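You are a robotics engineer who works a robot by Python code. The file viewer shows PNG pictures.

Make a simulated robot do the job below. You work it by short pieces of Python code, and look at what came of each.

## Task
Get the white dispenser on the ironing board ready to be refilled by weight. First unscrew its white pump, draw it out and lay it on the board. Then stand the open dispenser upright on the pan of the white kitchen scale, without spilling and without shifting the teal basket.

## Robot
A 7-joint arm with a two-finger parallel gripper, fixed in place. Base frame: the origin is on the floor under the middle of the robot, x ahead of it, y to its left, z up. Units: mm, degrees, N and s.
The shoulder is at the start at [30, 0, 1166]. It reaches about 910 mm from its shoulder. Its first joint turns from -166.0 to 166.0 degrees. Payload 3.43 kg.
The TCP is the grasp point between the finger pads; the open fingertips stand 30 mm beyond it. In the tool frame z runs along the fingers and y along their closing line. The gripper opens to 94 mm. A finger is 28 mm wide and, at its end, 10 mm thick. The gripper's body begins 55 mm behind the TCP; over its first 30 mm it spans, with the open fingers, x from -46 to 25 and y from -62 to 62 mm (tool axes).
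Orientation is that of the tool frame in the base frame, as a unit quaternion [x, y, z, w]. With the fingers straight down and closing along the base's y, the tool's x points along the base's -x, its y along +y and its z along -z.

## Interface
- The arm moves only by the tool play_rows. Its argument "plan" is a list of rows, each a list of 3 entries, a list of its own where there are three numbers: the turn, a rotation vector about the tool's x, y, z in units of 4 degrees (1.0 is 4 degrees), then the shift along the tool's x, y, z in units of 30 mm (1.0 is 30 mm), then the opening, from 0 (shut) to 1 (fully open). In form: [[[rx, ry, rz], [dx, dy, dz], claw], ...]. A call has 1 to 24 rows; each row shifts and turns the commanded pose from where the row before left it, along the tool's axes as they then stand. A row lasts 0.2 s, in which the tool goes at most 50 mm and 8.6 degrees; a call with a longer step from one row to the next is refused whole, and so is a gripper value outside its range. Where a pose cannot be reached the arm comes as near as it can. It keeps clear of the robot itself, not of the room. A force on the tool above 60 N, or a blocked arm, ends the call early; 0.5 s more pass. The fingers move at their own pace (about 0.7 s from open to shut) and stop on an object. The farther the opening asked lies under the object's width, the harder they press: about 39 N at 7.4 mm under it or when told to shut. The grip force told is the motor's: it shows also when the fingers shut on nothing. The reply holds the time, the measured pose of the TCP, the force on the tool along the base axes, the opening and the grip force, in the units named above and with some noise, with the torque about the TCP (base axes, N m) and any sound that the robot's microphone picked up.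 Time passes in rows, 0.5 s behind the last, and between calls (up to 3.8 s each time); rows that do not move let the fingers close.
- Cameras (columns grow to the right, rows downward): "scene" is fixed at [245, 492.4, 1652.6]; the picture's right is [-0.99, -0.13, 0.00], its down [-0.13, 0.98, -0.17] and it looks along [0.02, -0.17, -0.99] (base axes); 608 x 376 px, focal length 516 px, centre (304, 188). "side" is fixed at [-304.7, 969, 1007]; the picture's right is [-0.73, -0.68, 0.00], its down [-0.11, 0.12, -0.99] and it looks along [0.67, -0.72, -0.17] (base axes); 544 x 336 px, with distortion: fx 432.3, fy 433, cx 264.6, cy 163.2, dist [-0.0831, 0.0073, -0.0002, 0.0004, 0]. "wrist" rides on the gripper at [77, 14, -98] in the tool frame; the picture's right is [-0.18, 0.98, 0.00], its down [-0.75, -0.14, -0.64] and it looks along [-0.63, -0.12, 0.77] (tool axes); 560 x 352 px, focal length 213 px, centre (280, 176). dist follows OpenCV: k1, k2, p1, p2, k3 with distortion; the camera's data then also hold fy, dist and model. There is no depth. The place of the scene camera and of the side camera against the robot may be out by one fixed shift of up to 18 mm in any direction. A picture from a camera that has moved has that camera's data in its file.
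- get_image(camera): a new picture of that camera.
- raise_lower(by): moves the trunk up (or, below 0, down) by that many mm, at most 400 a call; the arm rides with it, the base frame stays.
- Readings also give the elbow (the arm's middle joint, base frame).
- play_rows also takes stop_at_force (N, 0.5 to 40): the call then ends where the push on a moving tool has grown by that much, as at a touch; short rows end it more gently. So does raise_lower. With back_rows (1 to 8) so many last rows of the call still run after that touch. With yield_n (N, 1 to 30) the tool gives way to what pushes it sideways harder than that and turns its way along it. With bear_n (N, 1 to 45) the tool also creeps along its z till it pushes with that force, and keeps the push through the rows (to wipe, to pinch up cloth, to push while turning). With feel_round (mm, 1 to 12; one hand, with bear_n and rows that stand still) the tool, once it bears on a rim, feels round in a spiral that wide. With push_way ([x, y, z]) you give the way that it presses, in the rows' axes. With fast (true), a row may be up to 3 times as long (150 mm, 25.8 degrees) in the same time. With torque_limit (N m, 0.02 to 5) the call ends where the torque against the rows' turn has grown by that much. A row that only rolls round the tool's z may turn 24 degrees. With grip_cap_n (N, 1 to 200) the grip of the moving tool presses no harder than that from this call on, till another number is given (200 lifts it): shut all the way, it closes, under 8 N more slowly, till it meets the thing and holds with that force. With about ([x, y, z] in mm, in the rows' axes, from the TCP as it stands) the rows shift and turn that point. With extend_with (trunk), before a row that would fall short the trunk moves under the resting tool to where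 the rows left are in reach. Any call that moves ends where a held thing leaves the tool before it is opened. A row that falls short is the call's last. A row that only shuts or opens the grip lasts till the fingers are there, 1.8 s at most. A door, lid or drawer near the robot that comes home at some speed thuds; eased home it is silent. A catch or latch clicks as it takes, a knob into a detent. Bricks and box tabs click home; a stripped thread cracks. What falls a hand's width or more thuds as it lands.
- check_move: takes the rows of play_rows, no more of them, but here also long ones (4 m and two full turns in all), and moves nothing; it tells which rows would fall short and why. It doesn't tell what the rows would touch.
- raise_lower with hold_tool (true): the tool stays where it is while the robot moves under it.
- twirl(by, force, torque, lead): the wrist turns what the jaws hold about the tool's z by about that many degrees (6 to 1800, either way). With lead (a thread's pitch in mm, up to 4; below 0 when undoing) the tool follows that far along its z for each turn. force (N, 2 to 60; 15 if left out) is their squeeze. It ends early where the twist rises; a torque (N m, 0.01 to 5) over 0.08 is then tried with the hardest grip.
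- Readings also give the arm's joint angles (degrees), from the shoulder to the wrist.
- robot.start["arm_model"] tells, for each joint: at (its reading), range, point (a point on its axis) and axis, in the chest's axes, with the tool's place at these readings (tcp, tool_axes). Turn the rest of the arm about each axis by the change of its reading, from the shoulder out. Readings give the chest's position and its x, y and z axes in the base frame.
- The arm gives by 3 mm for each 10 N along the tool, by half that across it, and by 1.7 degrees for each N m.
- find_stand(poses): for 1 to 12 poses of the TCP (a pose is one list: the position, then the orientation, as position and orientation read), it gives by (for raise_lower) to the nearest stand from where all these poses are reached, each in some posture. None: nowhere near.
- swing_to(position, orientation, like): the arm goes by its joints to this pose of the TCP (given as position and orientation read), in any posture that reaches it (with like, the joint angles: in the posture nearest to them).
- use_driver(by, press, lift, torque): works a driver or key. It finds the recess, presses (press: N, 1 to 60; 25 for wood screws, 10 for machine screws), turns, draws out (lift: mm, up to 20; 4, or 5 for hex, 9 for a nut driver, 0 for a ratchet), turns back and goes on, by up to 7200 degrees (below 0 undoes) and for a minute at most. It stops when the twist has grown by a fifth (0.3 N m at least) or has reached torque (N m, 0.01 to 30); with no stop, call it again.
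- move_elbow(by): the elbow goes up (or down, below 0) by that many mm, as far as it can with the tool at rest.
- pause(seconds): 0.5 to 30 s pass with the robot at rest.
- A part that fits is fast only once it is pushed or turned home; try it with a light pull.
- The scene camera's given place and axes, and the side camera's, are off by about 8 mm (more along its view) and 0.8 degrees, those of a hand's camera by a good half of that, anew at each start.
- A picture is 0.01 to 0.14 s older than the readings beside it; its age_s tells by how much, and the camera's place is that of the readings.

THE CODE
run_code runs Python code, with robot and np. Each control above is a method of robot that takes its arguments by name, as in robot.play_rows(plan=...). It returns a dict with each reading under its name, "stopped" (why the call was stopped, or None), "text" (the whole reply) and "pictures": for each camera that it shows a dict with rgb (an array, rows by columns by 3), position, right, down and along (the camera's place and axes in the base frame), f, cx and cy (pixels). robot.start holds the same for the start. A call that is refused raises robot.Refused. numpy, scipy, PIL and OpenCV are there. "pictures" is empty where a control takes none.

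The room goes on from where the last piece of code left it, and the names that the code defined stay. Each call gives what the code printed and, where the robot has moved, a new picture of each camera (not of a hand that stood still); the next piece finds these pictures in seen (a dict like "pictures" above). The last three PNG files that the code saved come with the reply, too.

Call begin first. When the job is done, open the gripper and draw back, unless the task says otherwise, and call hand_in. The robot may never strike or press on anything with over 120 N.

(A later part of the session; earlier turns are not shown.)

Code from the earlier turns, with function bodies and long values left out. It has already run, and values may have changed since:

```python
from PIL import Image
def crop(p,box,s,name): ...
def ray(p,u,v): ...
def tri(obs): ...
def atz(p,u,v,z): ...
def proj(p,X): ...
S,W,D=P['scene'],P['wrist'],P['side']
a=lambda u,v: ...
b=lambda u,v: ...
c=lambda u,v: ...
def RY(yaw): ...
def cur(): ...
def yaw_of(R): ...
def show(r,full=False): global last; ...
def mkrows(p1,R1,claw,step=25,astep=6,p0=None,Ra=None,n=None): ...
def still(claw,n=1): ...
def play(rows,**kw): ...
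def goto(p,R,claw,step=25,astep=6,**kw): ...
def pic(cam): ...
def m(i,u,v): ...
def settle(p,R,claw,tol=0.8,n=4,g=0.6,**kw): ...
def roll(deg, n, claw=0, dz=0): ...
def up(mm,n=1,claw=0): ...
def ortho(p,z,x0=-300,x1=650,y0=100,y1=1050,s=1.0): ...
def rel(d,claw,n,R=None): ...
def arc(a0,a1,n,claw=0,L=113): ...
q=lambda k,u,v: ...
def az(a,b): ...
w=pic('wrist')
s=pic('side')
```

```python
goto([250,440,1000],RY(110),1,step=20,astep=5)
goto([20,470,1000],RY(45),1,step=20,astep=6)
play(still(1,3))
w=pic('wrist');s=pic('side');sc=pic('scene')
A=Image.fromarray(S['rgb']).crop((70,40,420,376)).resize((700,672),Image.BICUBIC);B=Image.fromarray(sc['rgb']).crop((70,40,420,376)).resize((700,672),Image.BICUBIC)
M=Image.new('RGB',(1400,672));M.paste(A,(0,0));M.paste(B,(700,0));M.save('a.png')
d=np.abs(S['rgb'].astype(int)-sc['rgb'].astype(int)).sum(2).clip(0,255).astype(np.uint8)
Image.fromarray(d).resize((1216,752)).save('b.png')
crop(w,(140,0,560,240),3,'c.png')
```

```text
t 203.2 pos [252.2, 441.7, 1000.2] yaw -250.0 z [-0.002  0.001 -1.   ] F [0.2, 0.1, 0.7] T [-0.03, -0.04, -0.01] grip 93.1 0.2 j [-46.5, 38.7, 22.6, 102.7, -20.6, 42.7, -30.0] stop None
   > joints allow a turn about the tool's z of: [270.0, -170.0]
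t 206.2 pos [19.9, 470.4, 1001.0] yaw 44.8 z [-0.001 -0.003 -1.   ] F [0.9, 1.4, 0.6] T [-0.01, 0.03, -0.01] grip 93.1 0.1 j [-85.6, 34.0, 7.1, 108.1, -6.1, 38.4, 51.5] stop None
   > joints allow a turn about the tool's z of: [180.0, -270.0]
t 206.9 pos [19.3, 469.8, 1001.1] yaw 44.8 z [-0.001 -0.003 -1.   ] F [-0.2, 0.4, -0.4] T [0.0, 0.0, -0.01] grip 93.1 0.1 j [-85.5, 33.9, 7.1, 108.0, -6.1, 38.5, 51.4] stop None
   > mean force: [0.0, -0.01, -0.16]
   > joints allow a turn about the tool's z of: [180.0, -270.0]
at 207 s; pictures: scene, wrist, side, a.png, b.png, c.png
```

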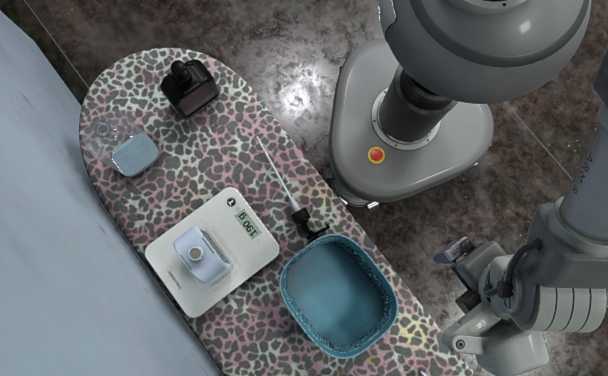

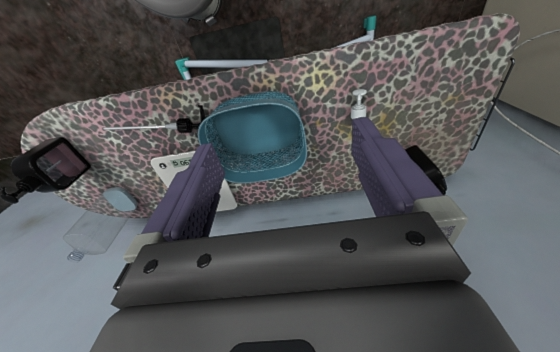

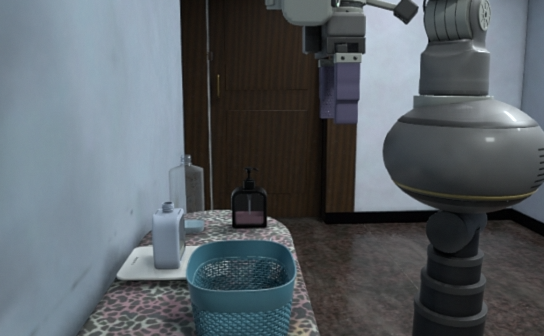

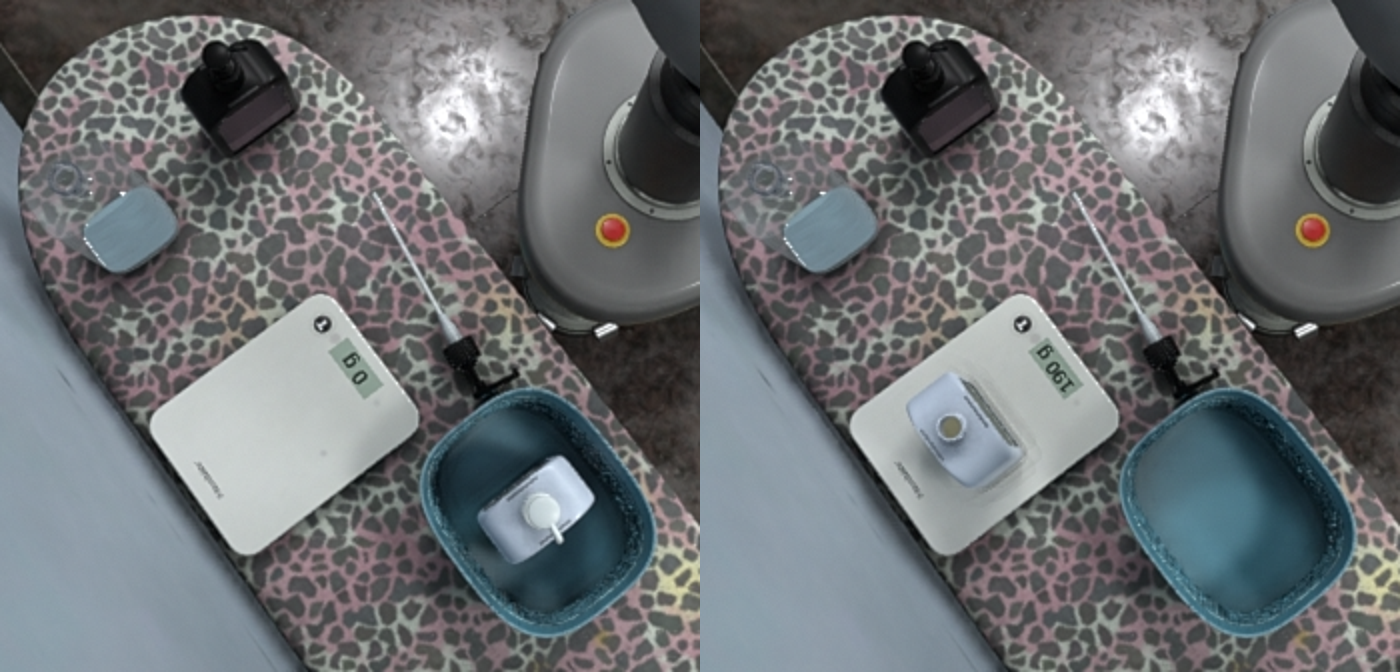

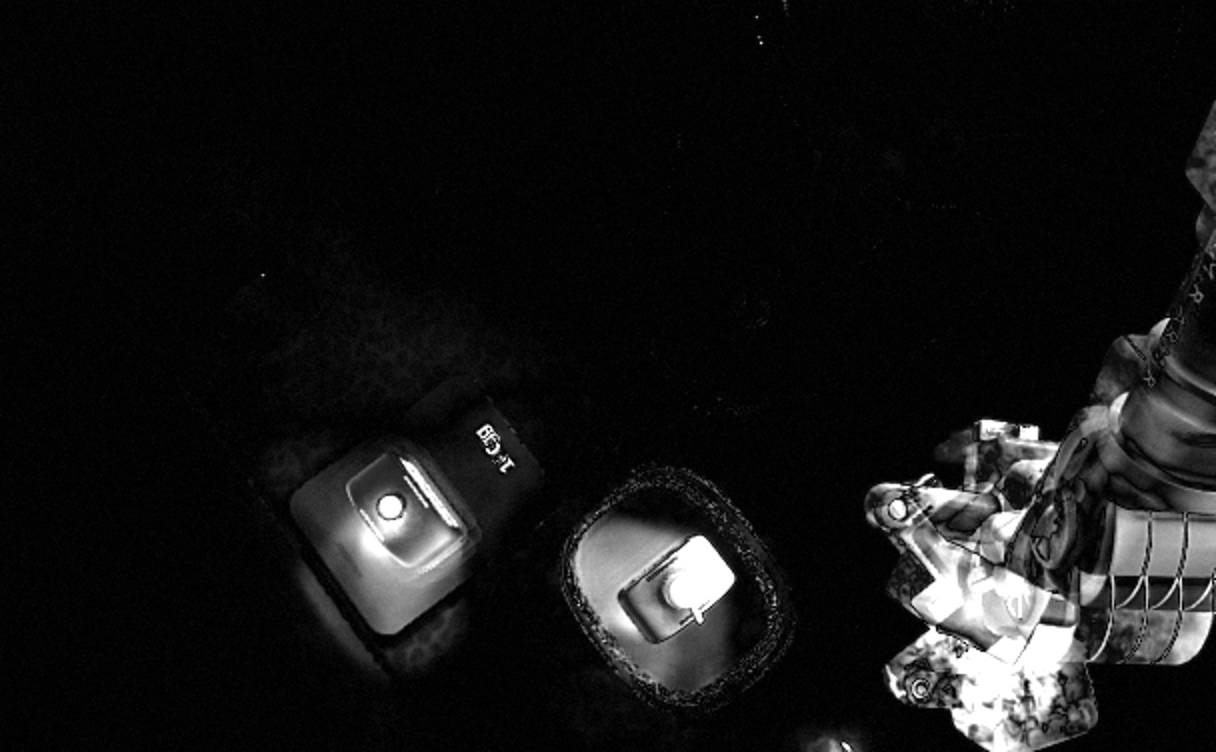

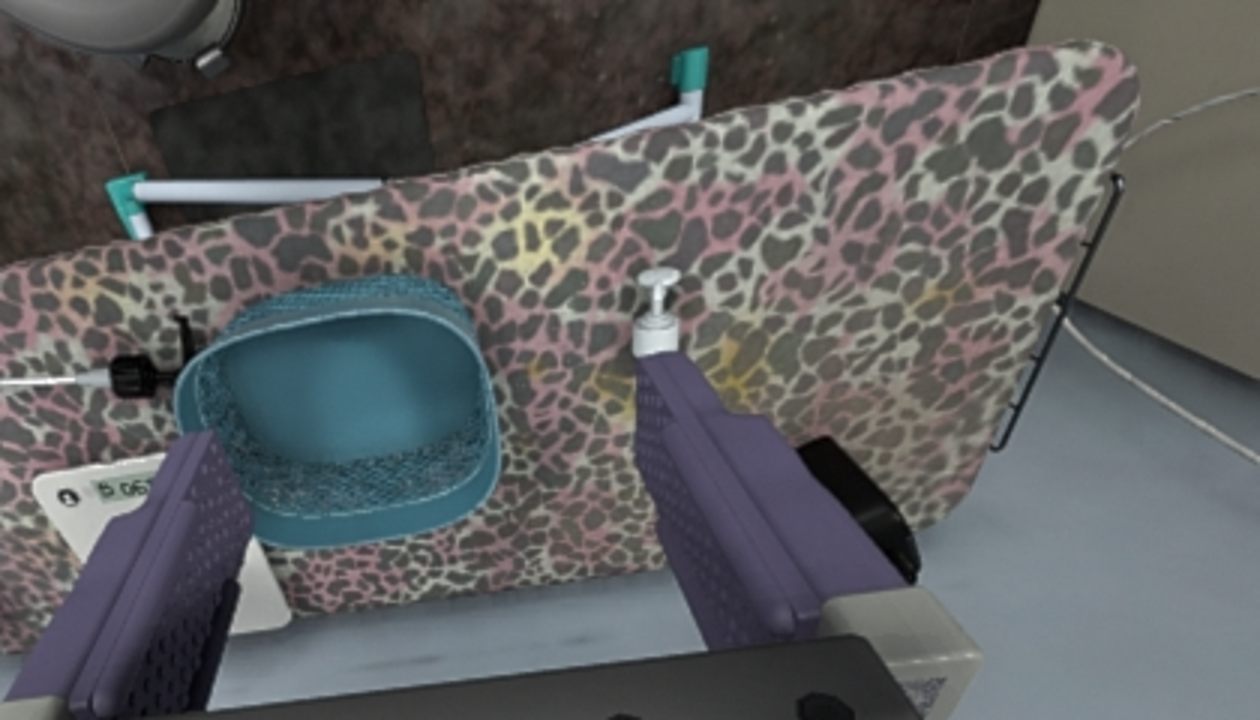

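Request:
hand_in()

```text
Handed in.
```

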